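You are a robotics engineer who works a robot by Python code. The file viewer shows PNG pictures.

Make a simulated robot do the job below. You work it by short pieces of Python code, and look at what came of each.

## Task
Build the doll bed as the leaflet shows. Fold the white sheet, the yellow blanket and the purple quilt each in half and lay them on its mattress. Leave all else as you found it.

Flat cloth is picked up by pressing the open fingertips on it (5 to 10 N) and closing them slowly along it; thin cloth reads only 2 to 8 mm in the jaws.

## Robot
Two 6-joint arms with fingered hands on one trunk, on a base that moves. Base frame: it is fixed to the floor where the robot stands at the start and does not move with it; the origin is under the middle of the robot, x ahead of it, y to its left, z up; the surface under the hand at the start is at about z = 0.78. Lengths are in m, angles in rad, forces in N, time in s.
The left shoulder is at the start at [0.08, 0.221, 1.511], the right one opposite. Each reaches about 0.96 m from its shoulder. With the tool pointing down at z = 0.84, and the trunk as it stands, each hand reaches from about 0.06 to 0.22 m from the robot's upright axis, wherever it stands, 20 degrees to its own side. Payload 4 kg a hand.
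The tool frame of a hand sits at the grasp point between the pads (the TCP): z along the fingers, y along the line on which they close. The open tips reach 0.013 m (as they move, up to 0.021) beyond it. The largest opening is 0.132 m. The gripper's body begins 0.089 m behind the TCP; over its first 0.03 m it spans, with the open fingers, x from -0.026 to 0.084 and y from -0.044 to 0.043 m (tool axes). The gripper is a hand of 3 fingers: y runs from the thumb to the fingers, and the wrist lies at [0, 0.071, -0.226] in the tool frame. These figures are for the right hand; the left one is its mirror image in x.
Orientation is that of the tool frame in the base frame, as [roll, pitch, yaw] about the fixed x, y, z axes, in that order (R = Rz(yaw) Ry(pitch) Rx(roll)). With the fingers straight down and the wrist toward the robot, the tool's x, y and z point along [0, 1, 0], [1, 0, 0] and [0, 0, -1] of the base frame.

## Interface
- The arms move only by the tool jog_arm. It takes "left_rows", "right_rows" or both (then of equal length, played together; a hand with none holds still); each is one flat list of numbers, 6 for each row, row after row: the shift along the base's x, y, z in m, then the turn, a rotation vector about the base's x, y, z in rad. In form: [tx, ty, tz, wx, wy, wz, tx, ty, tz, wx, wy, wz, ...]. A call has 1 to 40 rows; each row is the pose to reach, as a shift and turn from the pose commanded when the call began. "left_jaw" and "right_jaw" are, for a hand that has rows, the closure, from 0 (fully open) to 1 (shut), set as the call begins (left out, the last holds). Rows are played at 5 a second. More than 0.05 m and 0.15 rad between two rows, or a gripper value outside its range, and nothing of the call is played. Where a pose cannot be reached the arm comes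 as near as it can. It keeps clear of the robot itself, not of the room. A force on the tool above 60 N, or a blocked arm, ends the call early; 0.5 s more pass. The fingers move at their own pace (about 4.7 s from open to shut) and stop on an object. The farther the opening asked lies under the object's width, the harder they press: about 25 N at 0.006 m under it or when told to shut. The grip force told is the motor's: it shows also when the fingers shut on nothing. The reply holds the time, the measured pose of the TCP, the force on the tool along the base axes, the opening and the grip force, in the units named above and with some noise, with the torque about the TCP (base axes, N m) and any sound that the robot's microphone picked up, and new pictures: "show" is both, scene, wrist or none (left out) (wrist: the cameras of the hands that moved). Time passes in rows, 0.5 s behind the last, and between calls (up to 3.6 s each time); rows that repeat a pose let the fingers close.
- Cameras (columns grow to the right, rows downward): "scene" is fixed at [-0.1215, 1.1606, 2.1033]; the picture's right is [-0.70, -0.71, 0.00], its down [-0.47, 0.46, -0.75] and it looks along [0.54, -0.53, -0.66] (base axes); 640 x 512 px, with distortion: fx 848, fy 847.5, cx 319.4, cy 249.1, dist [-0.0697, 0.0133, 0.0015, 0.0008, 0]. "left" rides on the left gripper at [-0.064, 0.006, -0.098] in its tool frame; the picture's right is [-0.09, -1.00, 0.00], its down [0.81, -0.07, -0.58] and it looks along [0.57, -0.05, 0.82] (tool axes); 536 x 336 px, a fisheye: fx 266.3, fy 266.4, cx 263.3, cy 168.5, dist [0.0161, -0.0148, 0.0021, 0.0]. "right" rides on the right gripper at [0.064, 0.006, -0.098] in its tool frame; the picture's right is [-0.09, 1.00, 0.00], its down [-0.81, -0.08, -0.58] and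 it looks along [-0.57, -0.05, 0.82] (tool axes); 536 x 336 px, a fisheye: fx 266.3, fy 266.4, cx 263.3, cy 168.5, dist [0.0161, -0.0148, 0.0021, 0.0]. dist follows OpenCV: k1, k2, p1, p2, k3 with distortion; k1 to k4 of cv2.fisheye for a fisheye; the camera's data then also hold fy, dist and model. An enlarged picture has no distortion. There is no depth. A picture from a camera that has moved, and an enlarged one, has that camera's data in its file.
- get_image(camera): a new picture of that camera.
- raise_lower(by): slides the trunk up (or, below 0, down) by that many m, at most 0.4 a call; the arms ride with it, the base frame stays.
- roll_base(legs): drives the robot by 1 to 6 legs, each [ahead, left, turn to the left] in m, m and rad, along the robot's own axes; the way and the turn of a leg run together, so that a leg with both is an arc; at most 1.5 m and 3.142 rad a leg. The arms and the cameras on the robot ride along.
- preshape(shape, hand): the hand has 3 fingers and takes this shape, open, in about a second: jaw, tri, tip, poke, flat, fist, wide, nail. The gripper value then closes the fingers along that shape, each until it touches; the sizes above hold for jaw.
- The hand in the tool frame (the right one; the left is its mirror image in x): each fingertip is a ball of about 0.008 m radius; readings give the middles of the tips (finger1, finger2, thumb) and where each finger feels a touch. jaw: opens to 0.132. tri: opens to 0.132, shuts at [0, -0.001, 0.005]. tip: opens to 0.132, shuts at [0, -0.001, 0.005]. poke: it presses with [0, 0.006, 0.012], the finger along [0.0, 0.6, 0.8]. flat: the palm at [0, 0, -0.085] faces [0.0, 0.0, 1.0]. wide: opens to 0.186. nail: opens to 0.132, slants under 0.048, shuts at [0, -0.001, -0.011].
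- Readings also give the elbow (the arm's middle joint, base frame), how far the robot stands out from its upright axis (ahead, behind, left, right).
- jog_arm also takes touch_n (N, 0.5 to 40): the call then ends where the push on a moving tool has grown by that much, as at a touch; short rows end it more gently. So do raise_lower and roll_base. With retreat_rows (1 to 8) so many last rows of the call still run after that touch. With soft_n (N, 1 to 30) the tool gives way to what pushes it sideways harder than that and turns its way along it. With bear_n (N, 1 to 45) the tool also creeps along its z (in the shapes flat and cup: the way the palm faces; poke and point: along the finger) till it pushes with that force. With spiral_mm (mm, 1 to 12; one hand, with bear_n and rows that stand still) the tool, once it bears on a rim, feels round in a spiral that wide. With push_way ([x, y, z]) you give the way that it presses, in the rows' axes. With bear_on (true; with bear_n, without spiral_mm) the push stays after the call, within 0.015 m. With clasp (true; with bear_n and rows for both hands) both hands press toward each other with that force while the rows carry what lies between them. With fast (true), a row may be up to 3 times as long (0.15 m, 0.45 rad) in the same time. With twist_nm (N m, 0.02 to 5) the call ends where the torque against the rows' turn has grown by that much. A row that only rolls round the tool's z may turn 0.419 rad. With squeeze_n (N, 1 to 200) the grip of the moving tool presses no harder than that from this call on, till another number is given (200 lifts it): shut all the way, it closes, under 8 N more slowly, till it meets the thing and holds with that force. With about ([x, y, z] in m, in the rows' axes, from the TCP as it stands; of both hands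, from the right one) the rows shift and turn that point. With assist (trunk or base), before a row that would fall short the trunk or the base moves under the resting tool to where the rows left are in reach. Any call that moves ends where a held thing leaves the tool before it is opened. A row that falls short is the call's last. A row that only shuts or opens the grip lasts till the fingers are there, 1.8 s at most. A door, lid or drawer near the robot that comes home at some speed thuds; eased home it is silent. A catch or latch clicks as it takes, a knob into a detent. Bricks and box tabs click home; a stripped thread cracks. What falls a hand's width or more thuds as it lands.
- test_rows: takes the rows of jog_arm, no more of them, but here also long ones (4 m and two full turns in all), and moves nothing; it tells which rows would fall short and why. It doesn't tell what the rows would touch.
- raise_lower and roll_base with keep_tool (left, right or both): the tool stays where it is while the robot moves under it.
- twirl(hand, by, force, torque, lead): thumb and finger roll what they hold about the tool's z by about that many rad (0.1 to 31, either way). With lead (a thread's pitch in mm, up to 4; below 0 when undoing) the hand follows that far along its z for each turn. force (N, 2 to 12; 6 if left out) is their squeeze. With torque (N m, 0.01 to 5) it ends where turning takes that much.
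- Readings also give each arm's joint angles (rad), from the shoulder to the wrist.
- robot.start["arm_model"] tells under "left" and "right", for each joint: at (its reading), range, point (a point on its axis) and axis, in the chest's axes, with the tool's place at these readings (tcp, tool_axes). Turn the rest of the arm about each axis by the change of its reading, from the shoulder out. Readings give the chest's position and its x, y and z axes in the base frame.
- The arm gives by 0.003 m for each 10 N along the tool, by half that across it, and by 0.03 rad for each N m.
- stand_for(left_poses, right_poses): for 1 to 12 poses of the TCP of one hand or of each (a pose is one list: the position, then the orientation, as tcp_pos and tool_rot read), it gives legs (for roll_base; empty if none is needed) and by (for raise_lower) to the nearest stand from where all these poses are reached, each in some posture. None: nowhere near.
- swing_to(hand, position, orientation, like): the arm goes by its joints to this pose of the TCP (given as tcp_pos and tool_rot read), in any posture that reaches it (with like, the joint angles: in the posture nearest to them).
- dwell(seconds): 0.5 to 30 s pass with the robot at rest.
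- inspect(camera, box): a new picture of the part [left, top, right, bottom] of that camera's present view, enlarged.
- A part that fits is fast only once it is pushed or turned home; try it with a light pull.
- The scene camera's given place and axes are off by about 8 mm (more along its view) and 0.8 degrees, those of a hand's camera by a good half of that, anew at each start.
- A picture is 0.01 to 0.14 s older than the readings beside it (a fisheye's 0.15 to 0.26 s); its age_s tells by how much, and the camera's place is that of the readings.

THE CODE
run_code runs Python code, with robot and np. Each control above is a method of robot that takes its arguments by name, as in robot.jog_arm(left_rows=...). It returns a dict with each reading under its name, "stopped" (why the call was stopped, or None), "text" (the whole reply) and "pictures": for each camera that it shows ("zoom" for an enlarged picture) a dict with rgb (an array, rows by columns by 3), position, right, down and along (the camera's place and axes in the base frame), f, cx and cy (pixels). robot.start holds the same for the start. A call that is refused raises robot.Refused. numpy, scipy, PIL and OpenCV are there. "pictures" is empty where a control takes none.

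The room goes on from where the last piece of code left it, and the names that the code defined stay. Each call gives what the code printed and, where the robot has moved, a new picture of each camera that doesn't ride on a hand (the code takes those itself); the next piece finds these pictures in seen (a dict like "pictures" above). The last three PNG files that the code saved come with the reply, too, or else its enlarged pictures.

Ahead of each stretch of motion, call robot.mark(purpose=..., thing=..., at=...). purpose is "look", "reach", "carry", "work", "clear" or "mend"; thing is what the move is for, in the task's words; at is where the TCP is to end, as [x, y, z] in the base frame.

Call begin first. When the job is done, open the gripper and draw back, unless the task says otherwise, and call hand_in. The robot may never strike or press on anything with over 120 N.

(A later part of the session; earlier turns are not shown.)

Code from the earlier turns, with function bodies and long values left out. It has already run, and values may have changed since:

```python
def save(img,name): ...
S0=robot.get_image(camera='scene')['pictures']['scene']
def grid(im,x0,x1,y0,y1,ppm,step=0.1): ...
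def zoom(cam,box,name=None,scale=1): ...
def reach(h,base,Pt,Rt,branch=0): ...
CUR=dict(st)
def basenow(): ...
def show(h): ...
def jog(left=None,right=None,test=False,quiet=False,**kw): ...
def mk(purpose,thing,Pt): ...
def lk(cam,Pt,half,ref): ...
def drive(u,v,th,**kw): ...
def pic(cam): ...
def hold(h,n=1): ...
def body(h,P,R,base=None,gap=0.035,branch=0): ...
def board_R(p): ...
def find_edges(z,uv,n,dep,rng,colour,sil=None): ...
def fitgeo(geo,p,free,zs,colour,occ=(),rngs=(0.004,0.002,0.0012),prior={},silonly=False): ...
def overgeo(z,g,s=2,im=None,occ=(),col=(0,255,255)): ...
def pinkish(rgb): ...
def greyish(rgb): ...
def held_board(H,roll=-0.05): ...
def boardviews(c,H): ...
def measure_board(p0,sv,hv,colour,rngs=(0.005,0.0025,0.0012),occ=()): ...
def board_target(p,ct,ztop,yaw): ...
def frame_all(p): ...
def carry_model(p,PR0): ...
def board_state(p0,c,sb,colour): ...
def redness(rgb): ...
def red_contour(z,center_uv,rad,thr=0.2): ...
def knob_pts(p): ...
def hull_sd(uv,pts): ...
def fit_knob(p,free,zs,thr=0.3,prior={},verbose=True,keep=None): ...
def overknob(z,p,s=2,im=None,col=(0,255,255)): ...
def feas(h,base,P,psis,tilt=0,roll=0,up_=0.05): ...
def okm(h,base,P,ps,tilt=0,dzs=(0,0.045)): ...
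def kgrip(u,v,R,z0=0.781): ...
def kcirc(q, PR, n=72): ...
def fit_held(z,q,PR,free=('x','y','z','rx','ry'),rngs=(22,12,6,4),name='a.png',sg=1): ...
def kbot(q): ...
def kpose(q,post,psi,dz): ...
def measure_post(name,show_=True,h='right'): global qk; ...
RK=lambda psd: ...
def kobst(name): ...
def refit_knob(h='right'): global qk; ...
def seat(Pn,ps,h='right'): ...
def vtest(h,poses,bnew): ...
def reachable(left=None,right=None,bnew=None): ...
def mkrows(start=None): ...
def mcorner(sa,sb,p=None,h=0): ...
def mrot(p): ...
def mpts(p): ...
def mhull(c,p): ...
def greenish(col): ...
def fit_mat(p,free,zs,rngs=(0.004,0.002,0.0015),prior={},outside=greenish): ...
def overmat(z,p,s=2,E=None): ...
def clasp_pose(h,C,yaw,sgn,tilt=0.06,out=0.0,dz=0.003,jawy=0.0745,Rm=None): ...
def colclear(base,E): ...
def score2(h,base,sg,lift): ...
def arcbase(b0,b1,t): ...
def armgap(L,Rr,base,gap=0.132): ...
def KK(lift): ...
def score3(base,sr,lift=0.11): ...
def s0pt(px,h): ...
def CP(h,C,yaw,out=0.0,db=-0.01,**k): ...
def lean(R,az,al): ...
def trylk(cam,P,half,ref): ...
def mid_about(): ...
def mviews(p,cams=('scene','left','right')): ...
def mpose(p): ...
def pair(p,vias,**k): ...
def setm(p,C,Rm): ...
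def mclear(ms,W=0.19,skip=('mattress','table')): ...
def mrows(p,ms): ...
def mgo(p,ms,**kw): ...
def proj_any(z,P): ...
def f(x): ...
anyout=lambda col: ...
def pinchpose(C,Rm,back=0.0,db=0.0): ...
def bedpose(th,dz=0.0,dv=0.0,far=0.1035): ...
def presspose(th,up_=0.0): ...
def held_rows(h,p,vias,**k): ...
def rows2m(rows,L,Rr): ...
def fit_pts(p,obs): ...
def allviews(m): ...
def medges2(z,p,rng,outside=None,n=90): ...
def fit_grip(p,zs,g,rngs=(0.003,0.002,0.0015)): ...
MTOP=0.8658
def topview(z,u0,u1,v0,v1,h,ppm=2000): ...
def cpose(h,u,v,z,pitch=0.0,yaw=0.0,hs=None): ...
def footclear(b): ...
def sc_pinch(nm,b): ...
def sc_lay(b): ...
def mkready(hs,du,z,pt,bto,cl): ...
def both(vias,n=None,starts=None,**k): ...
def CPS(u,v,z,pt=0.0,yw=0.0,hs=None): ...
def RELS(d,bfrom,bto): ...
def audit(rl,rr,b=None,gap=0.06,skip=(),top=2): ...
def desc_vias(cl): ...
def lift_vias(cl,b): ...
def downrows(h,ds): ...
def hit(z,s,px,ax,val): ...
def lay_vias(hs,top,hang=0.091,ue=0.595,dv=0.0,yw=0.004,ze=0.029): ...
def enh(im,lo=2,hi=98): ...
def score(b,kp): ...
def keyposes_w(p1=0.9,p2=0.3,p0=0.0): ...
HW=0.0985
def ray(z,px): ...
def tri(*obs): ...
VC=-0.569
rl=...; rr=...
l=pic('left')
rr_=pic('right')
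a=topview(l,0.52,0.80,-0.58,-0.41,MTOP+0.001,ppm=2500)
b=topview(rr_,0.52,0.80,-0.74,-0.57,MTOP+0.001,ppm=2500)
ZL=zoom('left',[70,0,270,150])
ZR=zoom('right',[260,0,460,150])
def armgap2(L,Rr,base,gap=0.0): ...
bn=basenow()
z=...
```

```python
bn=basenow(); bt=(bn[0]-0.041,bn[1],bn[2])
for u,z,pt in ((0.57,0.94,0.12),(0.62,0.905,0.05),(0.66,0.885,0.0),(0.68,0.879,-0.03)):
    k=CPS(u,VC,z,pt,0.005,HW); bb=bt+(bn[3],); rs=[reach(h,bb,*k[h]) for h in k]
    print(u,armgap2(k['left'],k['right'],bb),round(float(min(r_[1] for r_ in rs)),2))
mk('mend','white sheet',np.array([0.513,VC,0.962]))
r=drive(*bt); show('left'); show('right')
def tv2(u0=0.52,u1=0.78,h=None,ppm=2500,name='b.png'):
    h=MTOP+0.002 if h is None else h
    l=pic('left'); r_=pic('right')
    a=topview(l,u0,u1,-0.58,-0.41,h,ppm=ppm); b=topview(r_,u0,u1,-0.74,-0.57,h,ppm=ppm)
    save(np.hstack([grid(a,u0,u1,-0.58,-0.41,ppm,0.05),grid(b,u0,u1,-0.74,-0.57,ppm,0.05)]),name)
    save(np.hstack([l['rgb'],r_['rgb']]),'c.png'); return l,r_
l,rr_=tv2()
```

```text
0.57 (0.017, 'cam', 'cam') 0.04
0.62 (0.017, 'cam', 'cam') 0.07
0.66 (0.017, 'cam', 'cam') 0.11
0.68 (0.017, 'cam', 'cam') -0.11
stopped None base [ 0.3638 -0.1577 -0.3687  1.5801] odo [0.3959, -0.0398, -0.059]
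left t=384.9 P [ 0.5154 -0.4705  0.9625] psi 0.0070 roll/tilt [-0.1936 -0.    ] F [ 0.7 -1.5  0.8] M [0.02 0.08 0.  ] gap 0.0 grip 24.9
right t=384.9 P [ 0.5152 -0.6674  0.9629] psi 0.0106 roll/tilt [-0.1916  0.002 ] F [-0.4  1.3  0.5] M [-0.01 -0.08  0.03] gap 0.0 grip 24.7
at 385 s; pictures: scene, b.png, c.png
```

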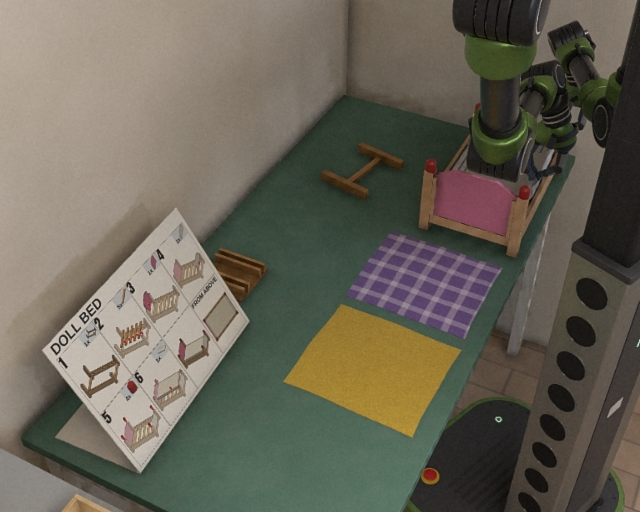

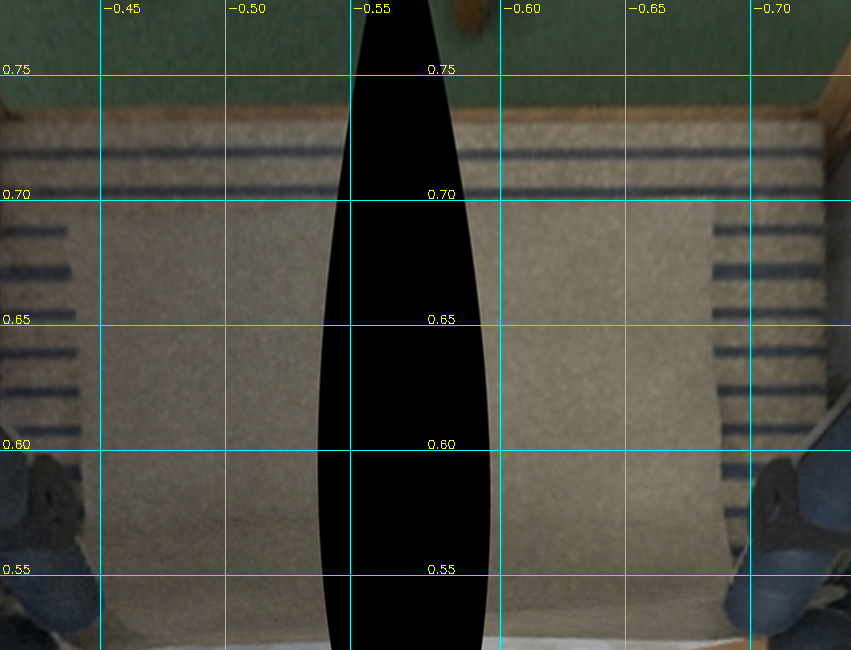

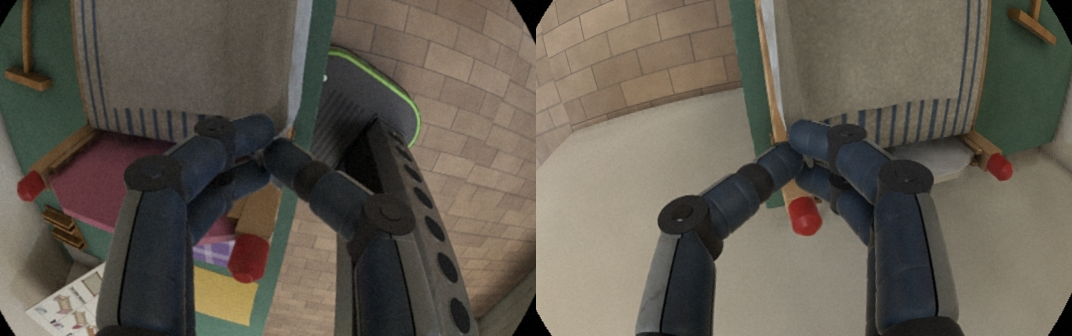

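```python
VC2=-0.5635
rl,rr=both([CPS(0.545,-0.567,0.946,0.15,0.005,HW),CPS(0.585,-0.565,0.927,0.12,0.005,HW),CPS(0.63,VC2,0.905,0.06,0.005,HW),CPS(0.656,VC2,0.888,0.0,0.005,HW)],vmax=0.016)
assert audit(rl,rr,gap=0.0,top=3) and reachable(rl,rr)
print([armgap2(a,c,basenow())[0] for a,c in zip(rl,rr)])
mk('work','white sheet',np.array([0.656,VC2,0.892]))
r=jog(left=rl,right=rr)
l,rr_=tv2(0.53,0.75,ppm=3000)
z=lk('scene',np.array([0.63,-0.57,0.88]),0.13,S0); save(z['rgb'],'a.png'); ZS=z
```

```text
left n=12 m=0.34 col=0.191  clear: [('mattress', 'finger', 0.013, 11), ('head', 'palm', 0.042, 11), ('postNL', 'finger', 0.044, 1)]
  right n=12 m=0.06 col=0.180  clear: [('mattress', 'finger', 0.013, 11), ('postNR', 'finger', 0.056, 1), ('postFR', 'finger', 0.06, 11)]
[0.008, 0.014, 0.017, 0.017, 0.017, 0.017, 0.017, 0.017, 0.017, 0.017, 0.017, 0.017]
left joints allow a turn about the tool's z of: [0.524, -1.745] | right joints allow a turn about the tool's z of: [0.349, -2.269]
left t=387.9 P [ 0.6538 -0.4649  0.8931] psi 0.0070 roll/tilt [-0.0156 -0.    ] F [ 0.4 -0.4  1.2] M [-0.11  0.04  0.03] gap 0.0 grip 25.1
right t=387.9 P [ 0.6548 -0.6617  0.8932] psi 0.0030 roll/tilt [-0.0136 -0.    ] F [-0.4  1.1  0.8] M [ 0.02 -0.04  0.01] gap 0.0 grip 24.6
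at 388 s; pictures: scene, b.png, c.png, a.png
```

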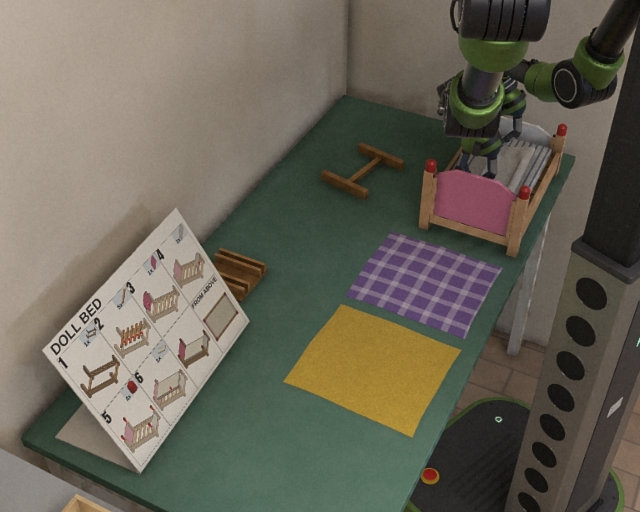

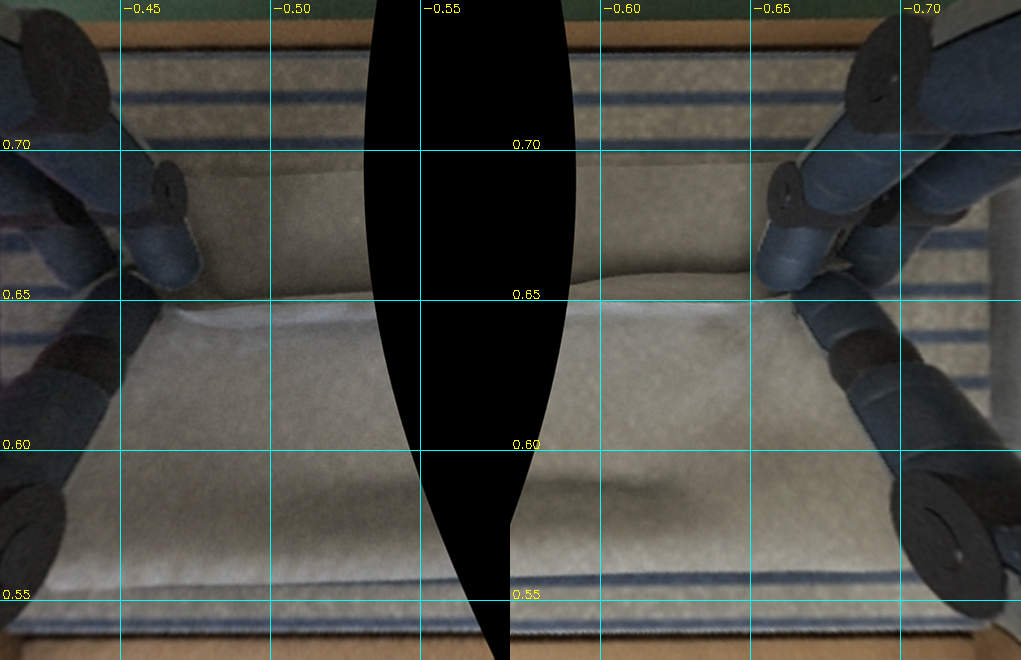

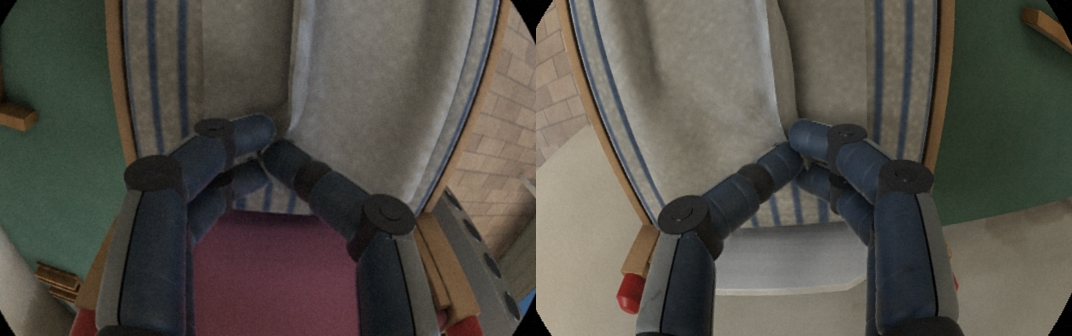

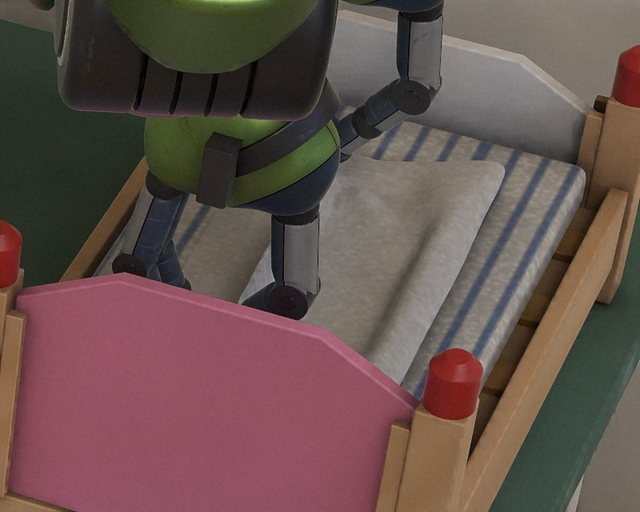

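```python
rl,rr=both([CPS(0.669,VC2,0.889,-0.02,0.008,HW),CPS(0.666,VC2,0.8835,-0.035,0.008,HW),CPS(0.664,VC2,0.8815,-0.04,0.008,HW)],vmax=0.008,n=4)
assert reachable(rl,rr); audit(rl,rr,gap=0.0)
r=jog(left=rl,right=rr,touch_n=3)
ZL=zoom('left',[160,0,380,200]); ZR=zoom('right',[150,0,370,200]); save(np.hstack([ZL['rgb'],ZR['rgb']]),'a.png')
```

```text
left n=4 m=0.19 col=0.282  clear: [('mattress', 'finger', 0.006, 3), ('head', 'palm', 0.038, 3)]
  right n=4 m=0.08 col=0.308  clear: [('mattress', 'finger', 0.006, 3), ('postFR', 'finger', 0.055, 2)]
STOPPED: stopped in row 4 (right hand): the force on the tool changed by as much as was asked; the commanded pose now lies on the row's line, as far along as the tool got
left joints allow a turn about the tool's z of: [0.175, -1.745] | right joints allow a turn about the tool's z of: [3.665, -2.269]
left t=390.1 P [ 0.664  -0.4656  0.8858] psi 0.0070 roll/tilt [ 0.0266 -0.002 ] F [ 0.8 -0.2  2.5] M [-0.08 -0.01  0.02] gap 0.0 grip 24.3
right t=390.1 P [ 0.6662 -0.6616  0.8864] psi 0.0101 roll/tilt [0.0276 0.002 ] F [1.  2.1 2. ] M [-0.1   0.07  0.04] gap 0.0 grip 24.5
at 390 s; pictures: scene, a.png
```

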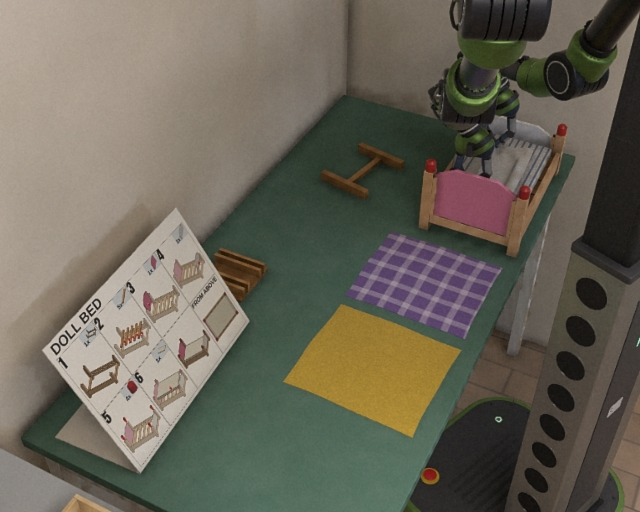

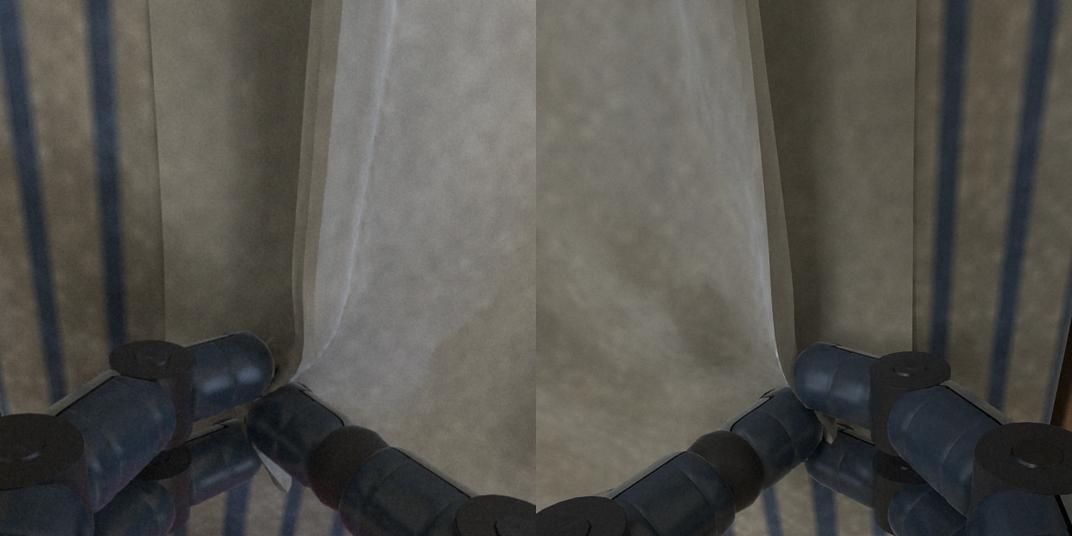

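```python
rl,rr=both([CPS(0.672,VC2,0.893,0.02,0.008,HW),CPS(0.688,VC2,0.893,0.03,0.008,HW),CPS(0.682,VC2,0.886,0.02,0.008,HW),CPS(0.674,VC2,0.8835,0.0,0.008,HW)],vmax=0.008)
print(len(rl)); assert audit(rl,rr,gap=0.0) and reachable(rl,rr)
r=jog(left=rl,right=rr)
ZL=zoom('left',[160,0,380,200]); ZR=zoom('right',[150,0,370,200]); save(np.hstack([ZL['rgb'],ZR['rgb']]),'a.png')
z=lk('scene',np.array([0.65,-0.54,0.88]),0.10,S0); save(z['rgb'],'b.png'); ZS=z
```

```text
8
  left n=8 m=0.22 col=0.287  clear: [('mattress', 'finger', 0.008, 0), ('postFL', 'finger', 0.039, 4)]
  right n=8 m=0.09 col=0.315  clear: [('mattress', 'finger', 0.008, 7), ('railF', 'finger', 0.052, 4)]
left joints allow a turn about the tool's z of: [0.349, -1.745] | right joints allow a turn about the tool's z of: [3.665, -2.269]
left t=392.0 P [ 0.6745 -0.4656  0.8891] psi 0.0091 roll/tilt [-0.0136 -0.002 ] F [ 0.1 -1.5  4.5] M [-0.03 -0.04  0.02] gap 0.0 grip 25.2
right t=392.0 P [ 0.6753 -0.6625  0.8883] psi 0.0101 roll/tilt [-0.0176 -0.002 ] F [0.4 2.4 1.2] M [-0.05  0.06  0.03] gap 0.0 grip 25.2
at 392 s; pictures: scene, a.png, b.png
```

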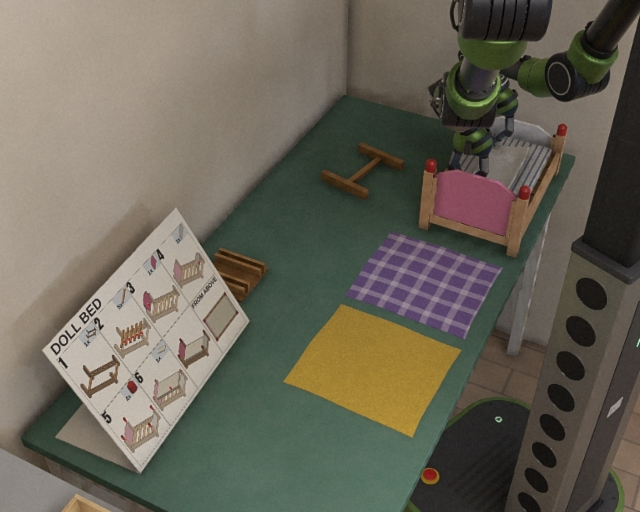

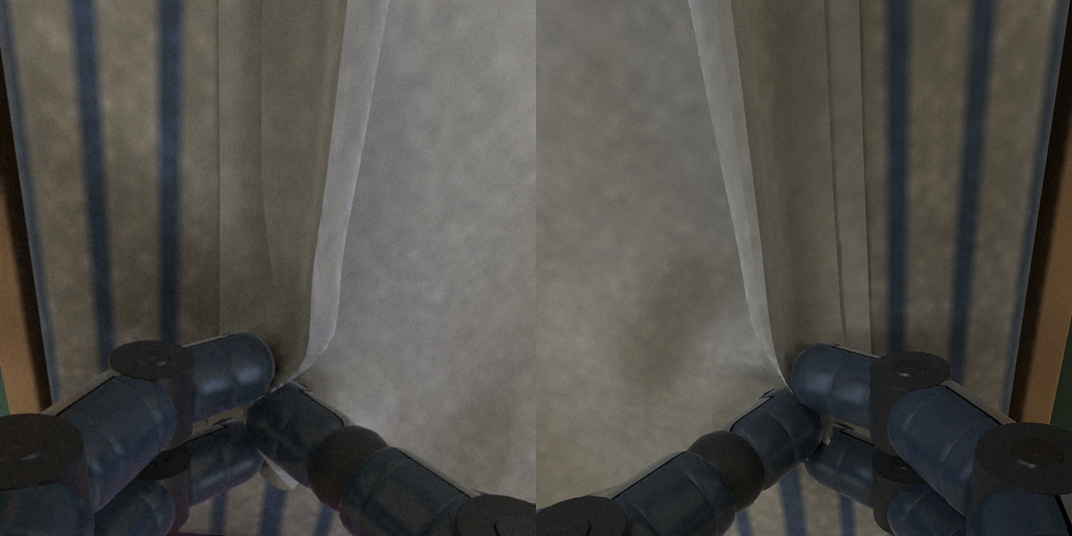

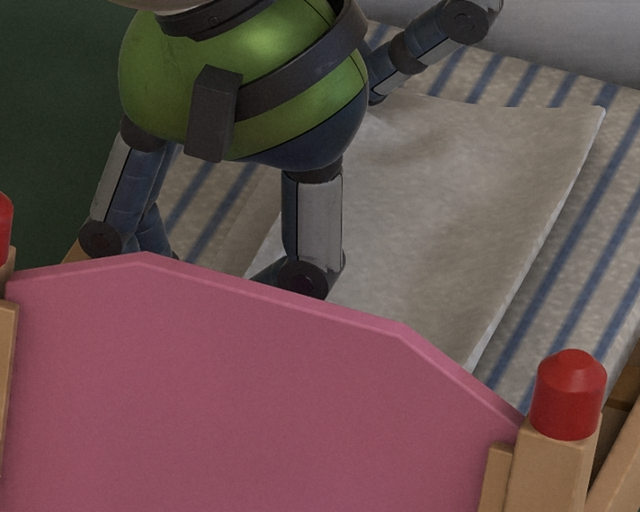

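```python
mk('clear','white sheet',np.array([0.67,VC2,0.94]))
ks=[CPS(0.676,VC2,0.8848,-0.01,0.008,HW),CPS(0.678,VC2,0.885,-0.02,0.008,HW),CPS(0.680,VC2,0.885,-0.02,0.008,HW),CPS(0.681,VC2,0.8855,-0.02,0.008,HW),CPS(0.681,VC2,0.888,-0.01,0.008,HW)]
l2,r2=both([CPS(0.68,VC2,0.905,0.05,0.008,HW),CPS(0.675,VC2,0.945,0.25,0.008,HW)],starts=ks[-1],vmax=0.022)
rl=[k['left'] for k in ks]+l2; rr=[k['right'] for k in ks]+r2
assert audit(rl,rr,gap=0.03) and reachable(rl,rr)
r=jog(left=rl,right=rr,left_jaw=0.775,right_jaw=0.775)
l,rr_=tv2(0.53,0.75,ppm=3000,h=MTOP+0.004)
z=lk('scene',np.array([0.63,-0.57,0.88]),0.13,S0); save(z['rgb'],'a.png'); ZS=z
```

```text
left n=10 m=0.18 col=0.241  clear: [('mattress', 'finger', 0.009, 0), ('postFL', 'finger', 0.039, 1)]
  right n=10 m=0.07 col=0.264  clear: [('mattress', 'finger', 0.009, 0), ('railF', 'finger', 0.04, 3)]
left joints allow a turn about the tool's z of: [1.047, -1.571] | right joints allow a turn about the tool's z of: [0.175, -2.094]
left t=395.0 P [ 0.6724 -0.4638  0.9486] psi 0.0065 roll/tilt [-0.2586  0.0021] F [0.5 0.3 0.3] M [-0.06  0.08 -0.01] gap 0.0308 grip 0.1
right t=395.0 P [ 0.6743 -0.6622  0.9486] psi 0.0068 roll/tilt [-0.2566 -0.0031] F [-0.8 -0.2 -0.2] M [-0.   -0.14  0.02] gap 0.0308 grip 0.1
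at 395 s; pictures: scene, b.png, c.png, a.png
```

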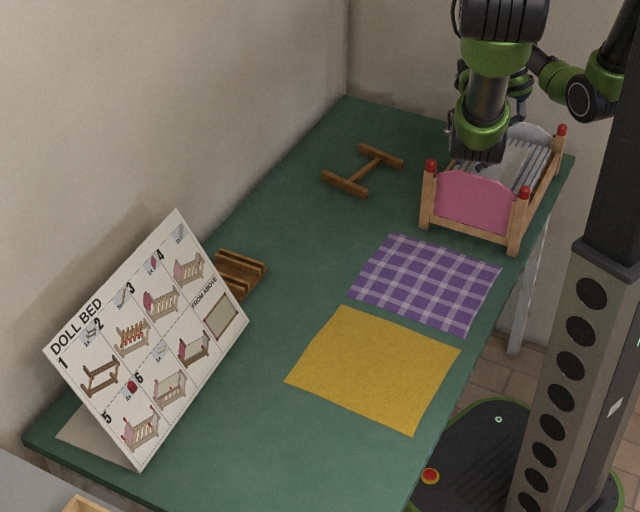

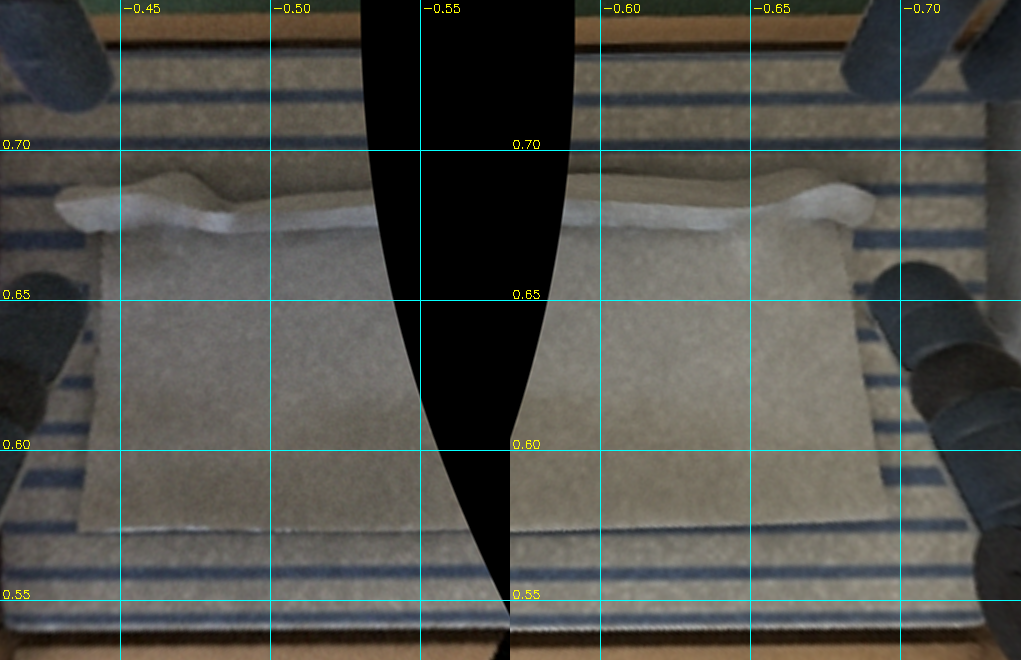

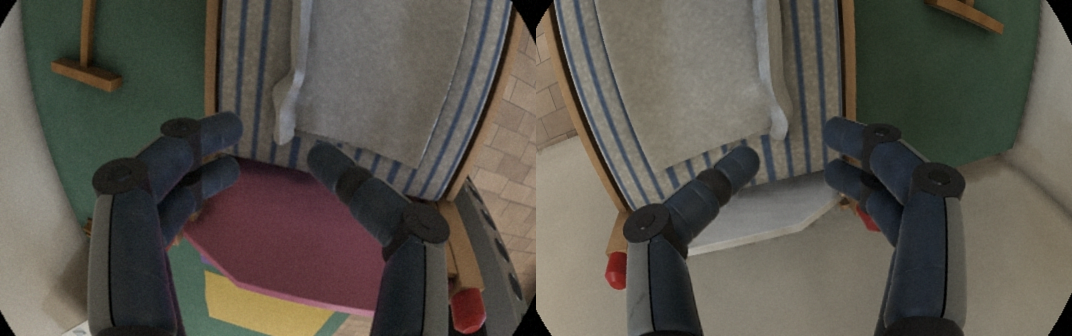

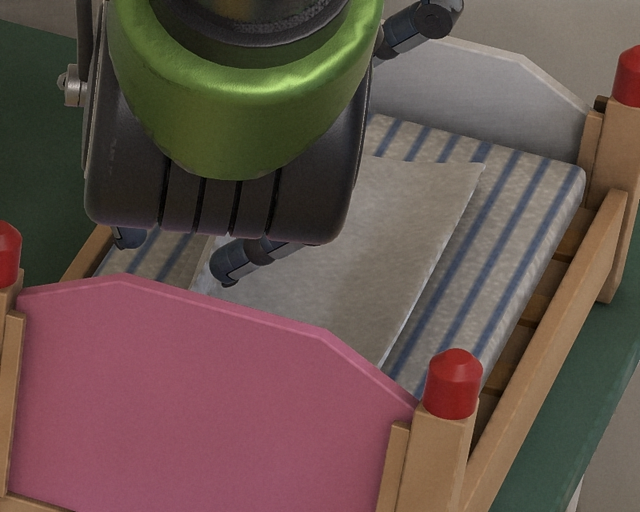

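```python
ZL=zoom('left',[240,30,360,160]); ZR=zoom('right',[170,30,290,160]); save(np.hstack([enh(ZL['rgb'],1,99.5),enh(ZR['rgb'],1,99.5)]),'a.png')
ZS=lk('scene',np.array([0.68,-0.50,0.88]),0.06,S0); save(enh(ZS['rgb'],1,99.5),'b.png')
```

```text
at 395 s; pictures: a.png, b.png
```

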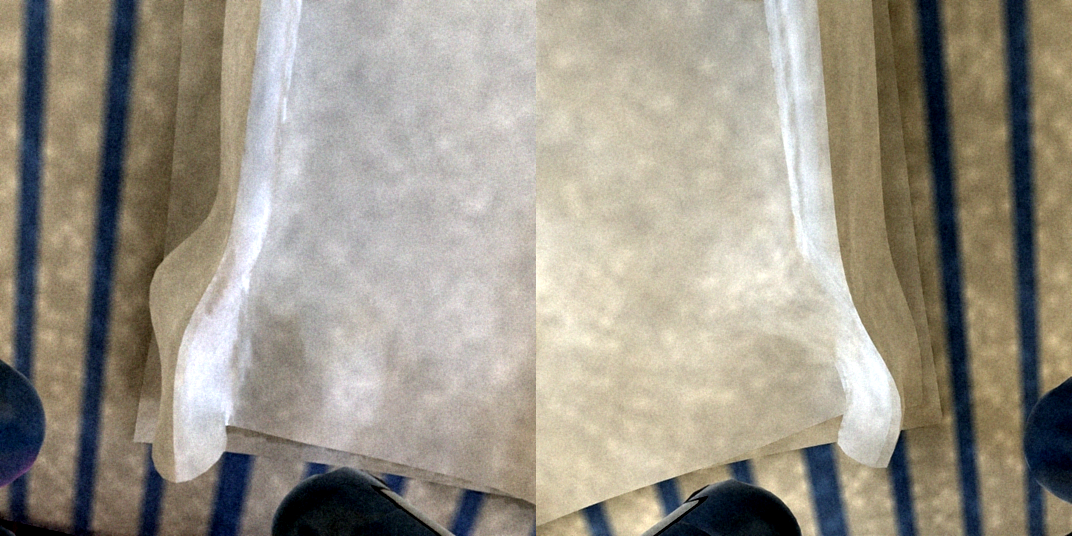

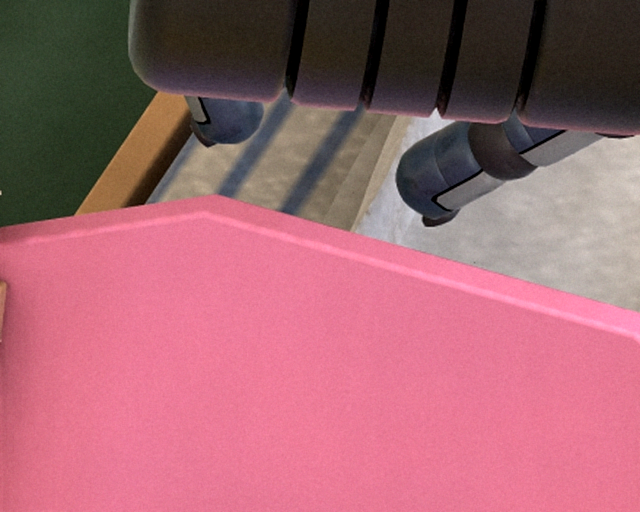

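```python
mk('mend','white sheet',np.array([0.661,VC2,0.886]))
rl,rr=both([CPS(0.665,VC2,0.91,0.07,0.008,HW),CPS(0.661,VC2,0.893,-0.01,0.008,HW),CPS(0.660,VC2,0.8825,-0.028,0.008,HW)],vmax=0.02,wmax=0.09)
assert audit(rl,rr,gap=0.03) and reachable(rl,rr)
r=jog(left=rl,right=rr)
ZL=zoom('left',[160,0,380,200]); ZR=zoom('right',[150,0,370,200]); save(np.hstack([ZL['rgb'],ZR['rgb']]),'a.png')
```

```text
left n=6 m=0.24 col=0.243  clear: [('mattress', 'finger', 0.007, 5), ('head', 'palm', 0.039, 5)]
  right n=6 m=0.06 col=0.267  clear: [('mattress', 'finger', 0.007, 5), ('postFR', 'finger', 0.056, 5)]
left joints allow a turn about the tool's z of: [0.349, -1.745] | right joints allow a turn about the tool's z of: [0.524, -2.269]
left t=396.7 P [ 0.6586 -0.4657  0.8871] psi 0.0050 roll/tilt [ 0.0136 -0.004 ] F [0.4 0.4 1.7] M [-0.04  0.01  0.01] gap 0.0308 grip 0.0
right t=396.7 P [ 0.6598 -0.6618  0.8879] psi 0.0051 roll/tilt [0.0126 0.004 ] F [ 0.7 -0.   1.3] M [-0.    0.06  0.01] gap 0.0308 grip 0.1
at 397 s; pictures: scene, a.png
```

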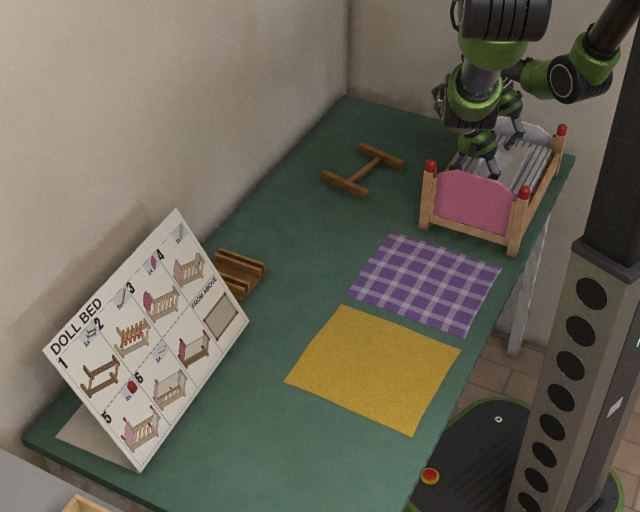

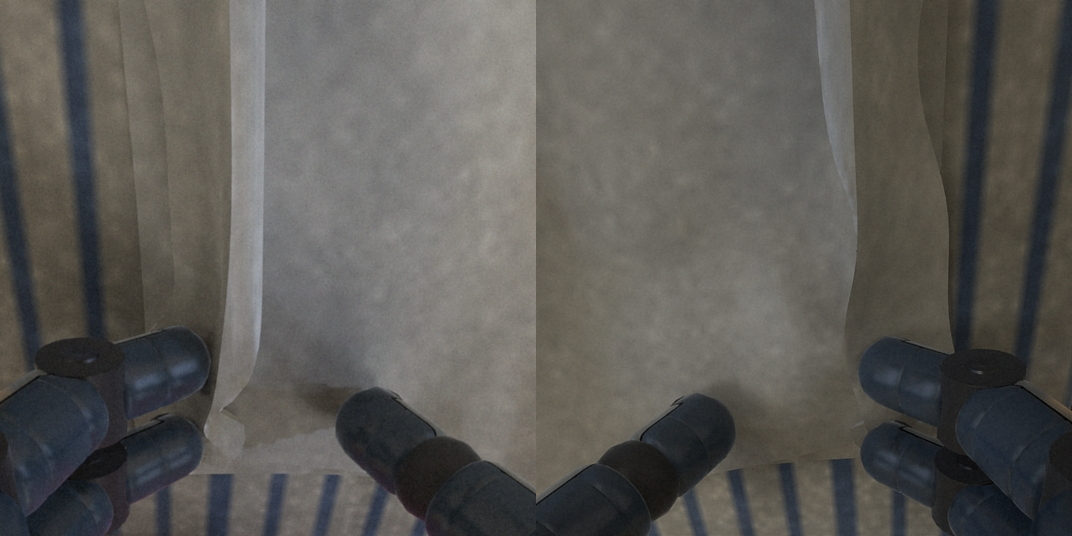

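```python
rl=downrows('left',[0.002,0.003,0.003]); rr=downrows('right',[0.002,0.003,0.003])
r=jog(left=rl,right=rr,bear_n=4.5)
r=jog(left=downrows('left',[0.0005]*5),right=downrows('right',[0.0005]*5),bear_n=4.5,left_jaw=0.58,right_jaw=0.58)
ZL=zoom('left',[130,0,410,200]); ZR=zoom('right',[120,0,400,200]); save(np.hstack([ZL['rgb'],ZR['rgb']]),'a.png')
```

```text
left joints allow a turn about the tool's z of: [0.175, -1.745] | right joints allow a turn about the tool's z of: [3.665, -2.269]
left t=397.9 P [ 0.6587 -0.4652  0.8845] psi 0.0050 roll/tilt [ 0.0136 -0.004 ] F [1.  0.6 3. ] M [-0.09  0.02  0.02] gap 0.0308 grip 0.1
right t=397.9 P [ 0.6605 -0.6621  0.8851] psi 0.0071 roll/tilt [0.0106 0.003 ] F [-0.5  0.6  2.9] M [-0.03 -0.07  0.03] gap 0.0301 grip 0.1
left_mean force: [0.65, 0.03, 2.97] | right_mean force: [-1.12, -0.37, 3.98] | left joints allow a turn about the tool's z of: [0.175, -1.745] | right joints allow a turn about the tool's z of: [3.665, -2.269]
left t=400.0 P [ 0.6583 -0.4649  0.8822] psi 0.0050 roll/tilt [ 0.0126 -0.003 ] F [0.6 0.5 5.9] M [ 0.1  -0.03  0.02] gap 0.029 grip 0.8
right t=400.0 P [ 0.6595 -0.662   0.8837] psi 0.0050 roll/tilt [0.0066 0.002 ] F [-2.5 -0.4  6.2] M [ 0.05 -0.21 -0.01] gap 0.0549 grip 0.1
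at 400 s; pictures: scene, a.png
```

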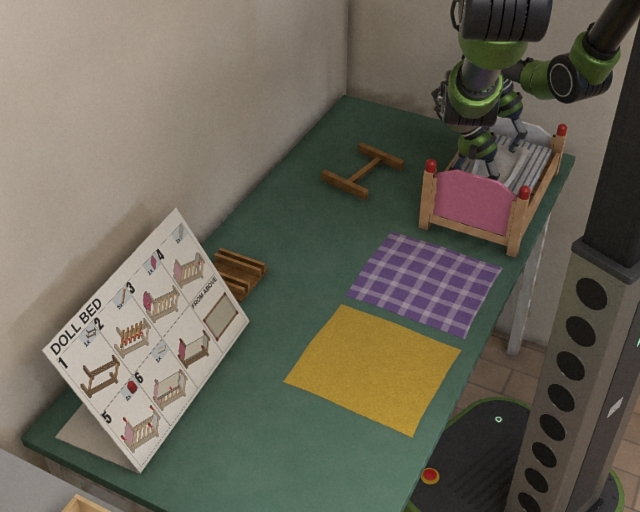

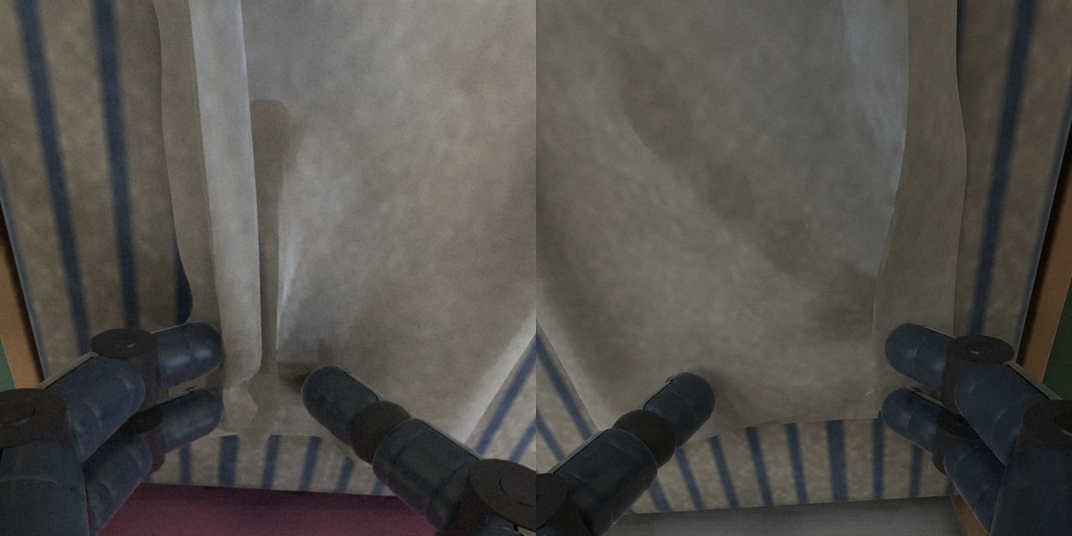

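```python
print(r['text'])
ZL=zoom('left',[190,60,340,200]); save(enh(ZL['rgb'],1,99.5),'a.png')
z=lk('scene',np.array([0.63,-0.57,0.88]),0.13,S0); save(z['rgb'],'b.png'); ZS=z
g=robot.get_image(camera='left'); print({k:v for k,v in g.items() if 'finger' in k})
```

```text
time_s: 400.0
left_tcp_pos: [0.7681, -0.2441, 0.8822]
left_tool_rot: [-3.129, 0.003, 1.883]
left_wrist_force: [0.4, 0.7, 5.9]
left_mean force: [0.65, 0.03, 2.97]
left_ft_torque: [0.1, 0.0, 0.02]
left_finger_gap: 0.029
left_finger_force: 0.8
left_shape: jaw
left_fingertips: [[-0.012, 0.0219, 0.0036], [0.0122, 0.0222, 0.0038], [0.0005, -0.0198, 0.0035]]
left_joint angles: [-0.791, 0.552, 0.0, 0.602, 0.646, -1.496, 1.0]
left_elbow: [0.641, 0.004, 1.281]
right_tcp_pos: [0.8288, -0.4316, 0.8837]
right_tool_rot: [-3.135, -0.002, 1.883]
right_wrist_force: [-2.3, -1.1, 6.2]
right_mean force: [-1.12, -0.37, 3.98]
right_ft_torque: [0.11, -0.19, -0.01]
right_finger_gap: 0.0549
right_finger_force: 0.1
right_shape: jaw
right_fingertips: [[0.0125, 0.0351, 0.0047], [-0.0119, 0.035, 0.0053], [-0.0002, -0.0373, 0.0042]]
right_joint angles: [0.26, 0.262, 0.0, 1.07, -0.419, -1.902, -0.656]
right_elbow: [0.59, -0.306, 1.228]
left joints allow a turn about the tool's z of: [0.175, -1.745]
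right joints allow a turn about the tool's z of: [3.665, -2.269]
trunk travel left (down, up): [-0.833, 0.007]
robot x, y, heading: [0.396, -0.0397, -0.059]
stands out: [0.58, 0.29, 0.32, 0.41]
chest position: [0.3989, -0.0403, 1.5802]
chest axes: [[0.9981, -0.0616, -0.0013], [0.0616, 0.9981, 0.0009], [0.0012, -0.0009, 1.0]]
{}
at 400 s; pictures: a.png, b.png
```

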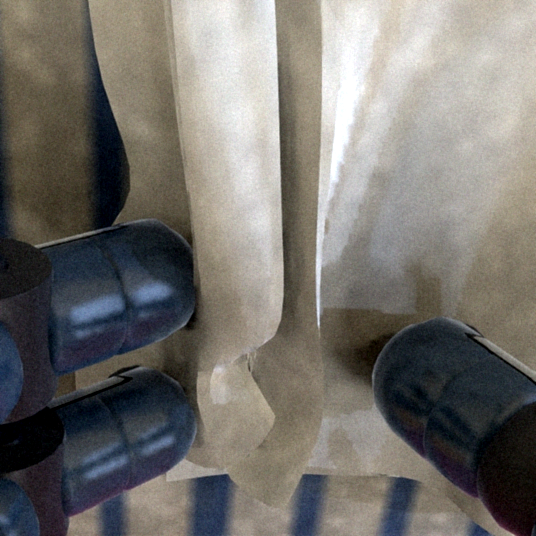

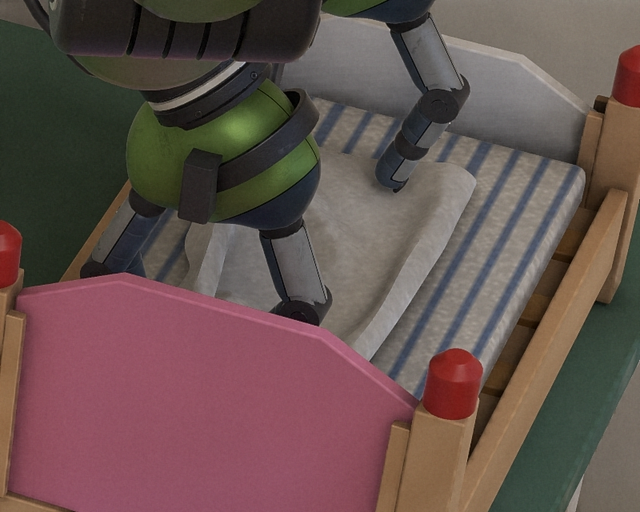

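```python
r=jog(left=downrows('left',[0.0005,0,-0.0005,-0.001,-0.0015,-0.002,-0.0025]),right=downrows('right',[0.0005,0,-0.0005,-0.001,-0.0015,-0.002,-0.0025]))
print(CUR['left_fingertips'])
ZL=zoom('left',[130,0,410,200]); ZR=zoom('right',[120,0,400,200]); save(np.hstack([ZL['rgb'],ZR['rgb']]),'a.png')
```

```text
left joints allow a turn about the tool's z of: [0.175, -1.745] | right joints allow a turn about the tool's z of: [3.665, -2.269]
left t=402.2 P [ 0.6588 -0.4653  0.8836] psi 0.0050 roll/tilt [ 0.0136 -0.003 ] F [ 0.8 -0.1  1.4] M [0.04 0.1  0.01] gap 0.0276 grip 0.4
right t=402.2 P [ 0.6601 -0.6624  0.8845] psi 0.0051 roll/tilt [0.0106 0.004 ] F [ 0.3 -0.4  1.8] M [ 0.05 -0.04 -0.01] gap 0.057 grip 0.0
[[-0.0125, 0.0228, 0.0054], [0.0121, 0.0228, 0.0053], [0.0005, -0.0198, 0.0035]]
at 402 s; pictures: scene, a.png
```

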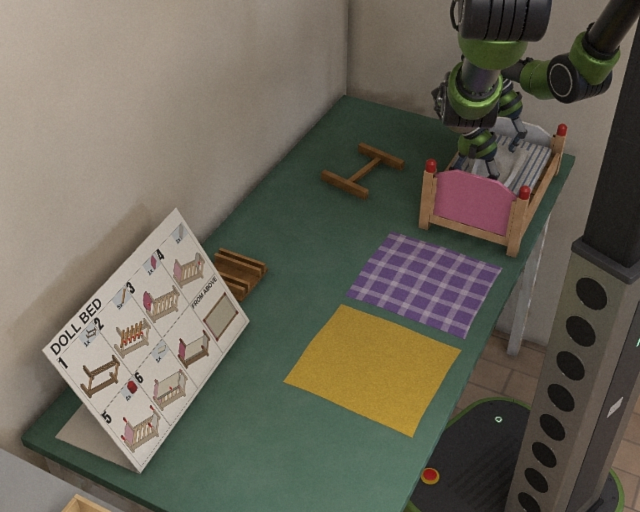

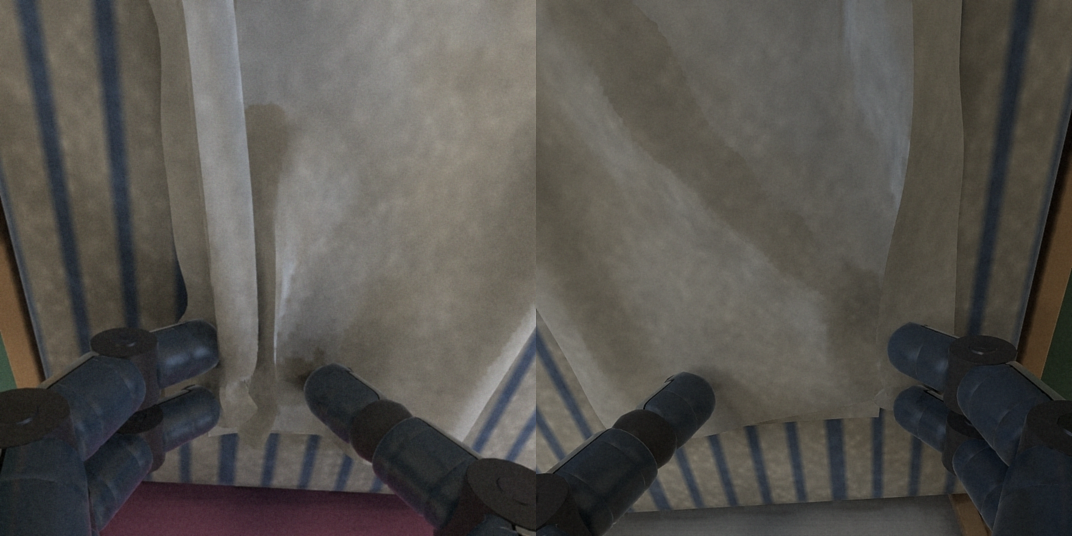

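```python
r=jog(left=hold('left',5),left_jaw=0.55)
print(CUR['left_fingertips'])
ZL=zoom('left',[130,0,410,200]); ZR=zoom('right',[120,0,400,200]); save(np.hstack([ZL['rgb'],ZR['rgb']]),'a.png')
```

```text
left_mean force: [0.54, 0.1, 2.01] | right_mean force: [0.71, -0.07, 1.28] | left joints allow a turn about the tool's z of: [0.175, -1.745]
left t=404.2 P [ 0.6586 -0.4651  0.8838] psi 0.0050 roll/tilt [ 0.0136 -0.003 ] F [1.1 0.2 2.1] M [-0.02  0.06  0.01] gap 0.0595 grip 0.2
[[-0.0119, 0.038, 0.0052], [0.0123, 0.0368, 0.0047], [-0.0006, -0.039, 0.0043]]
at 404 s; pictures: scene, a.png
```

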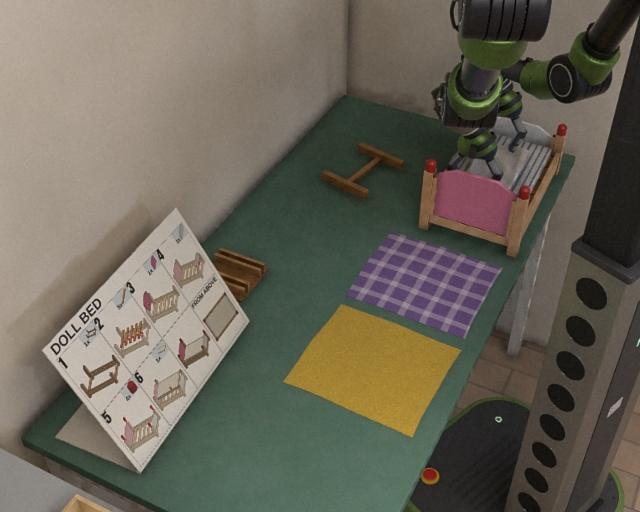

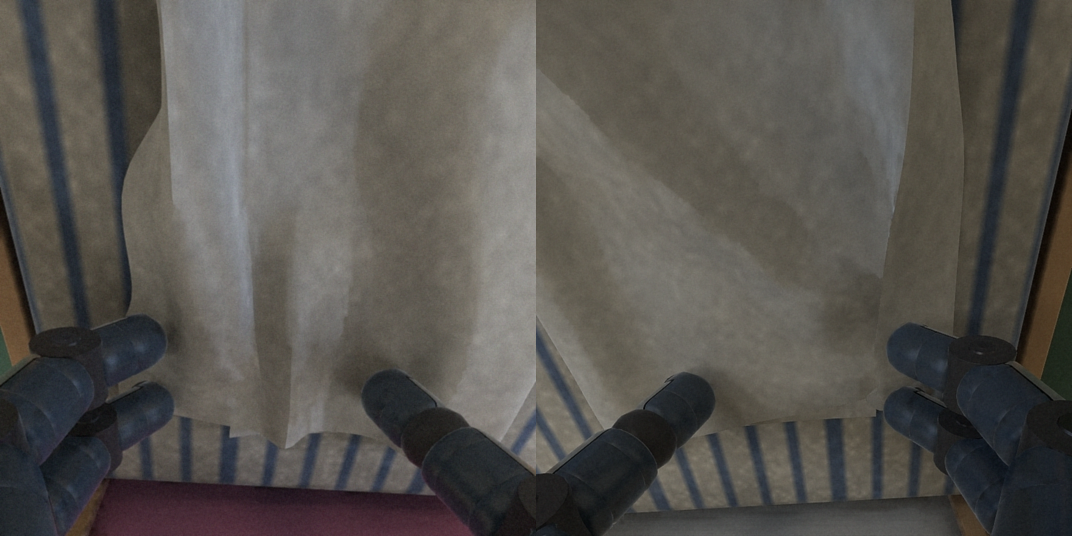

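```python
mk('clear','white sheet',np.array([0.66,VC2,0.96]))
rl,rr=both([CPS(0.660,VC2,0.90,0.03,0.008,HW),CPS(0.66,VC2,0.965,0.33,0.008,HW)],vmax=0.025)
assert audit(rl,rr,gap=0.06) and reachable(rl,rr)
r=jog(left=rl,right=rr)
l,rr_=tv2(0.53,0.75,ppm=3000,h=MTOP+0.004)
z=lk('scene',np.array([0.63,-0.57,0.88]),0.13,S0); save(z['rgb'],'a.png'); ZS=z
```

```text
left n=6 m=0.29 col=0.224  clear: [('mattress', 'finger', 0.009, 0), ('head', 'palm', 0.04, 0)]
  right n=6 m=0.06 col=0.240  clear: [('mattress', 'finger', 0.01, 0), ('railF', 'finger', 0.046, 0)]
left joints allow a turn about the tool's z of: [0.873, -1.571] | right joints allow a turn about the tool's z of: [0.175, -2.094]
left t=406.1 P [ 0.6581 -0.4644  0.9695] psi 0.0120 roll/tilt [-0.3366  0.0031] F [ 0.   0.1 -0.1] M [-0.01 -0.01 -0.02] gap 0.0592 grip 0.1
right t=406.1 P [ 0.6599 -0.6625  0.9694] psi 0.0071 roll/tilt [-0.3386 -0.0032] F [-0.2 -0.3  0.2] M [ 0.02 -0.04  0.02] gap 0.0556 grip 0.1
at 406 s; pictures: scene, b.png, c.png, a.png
```

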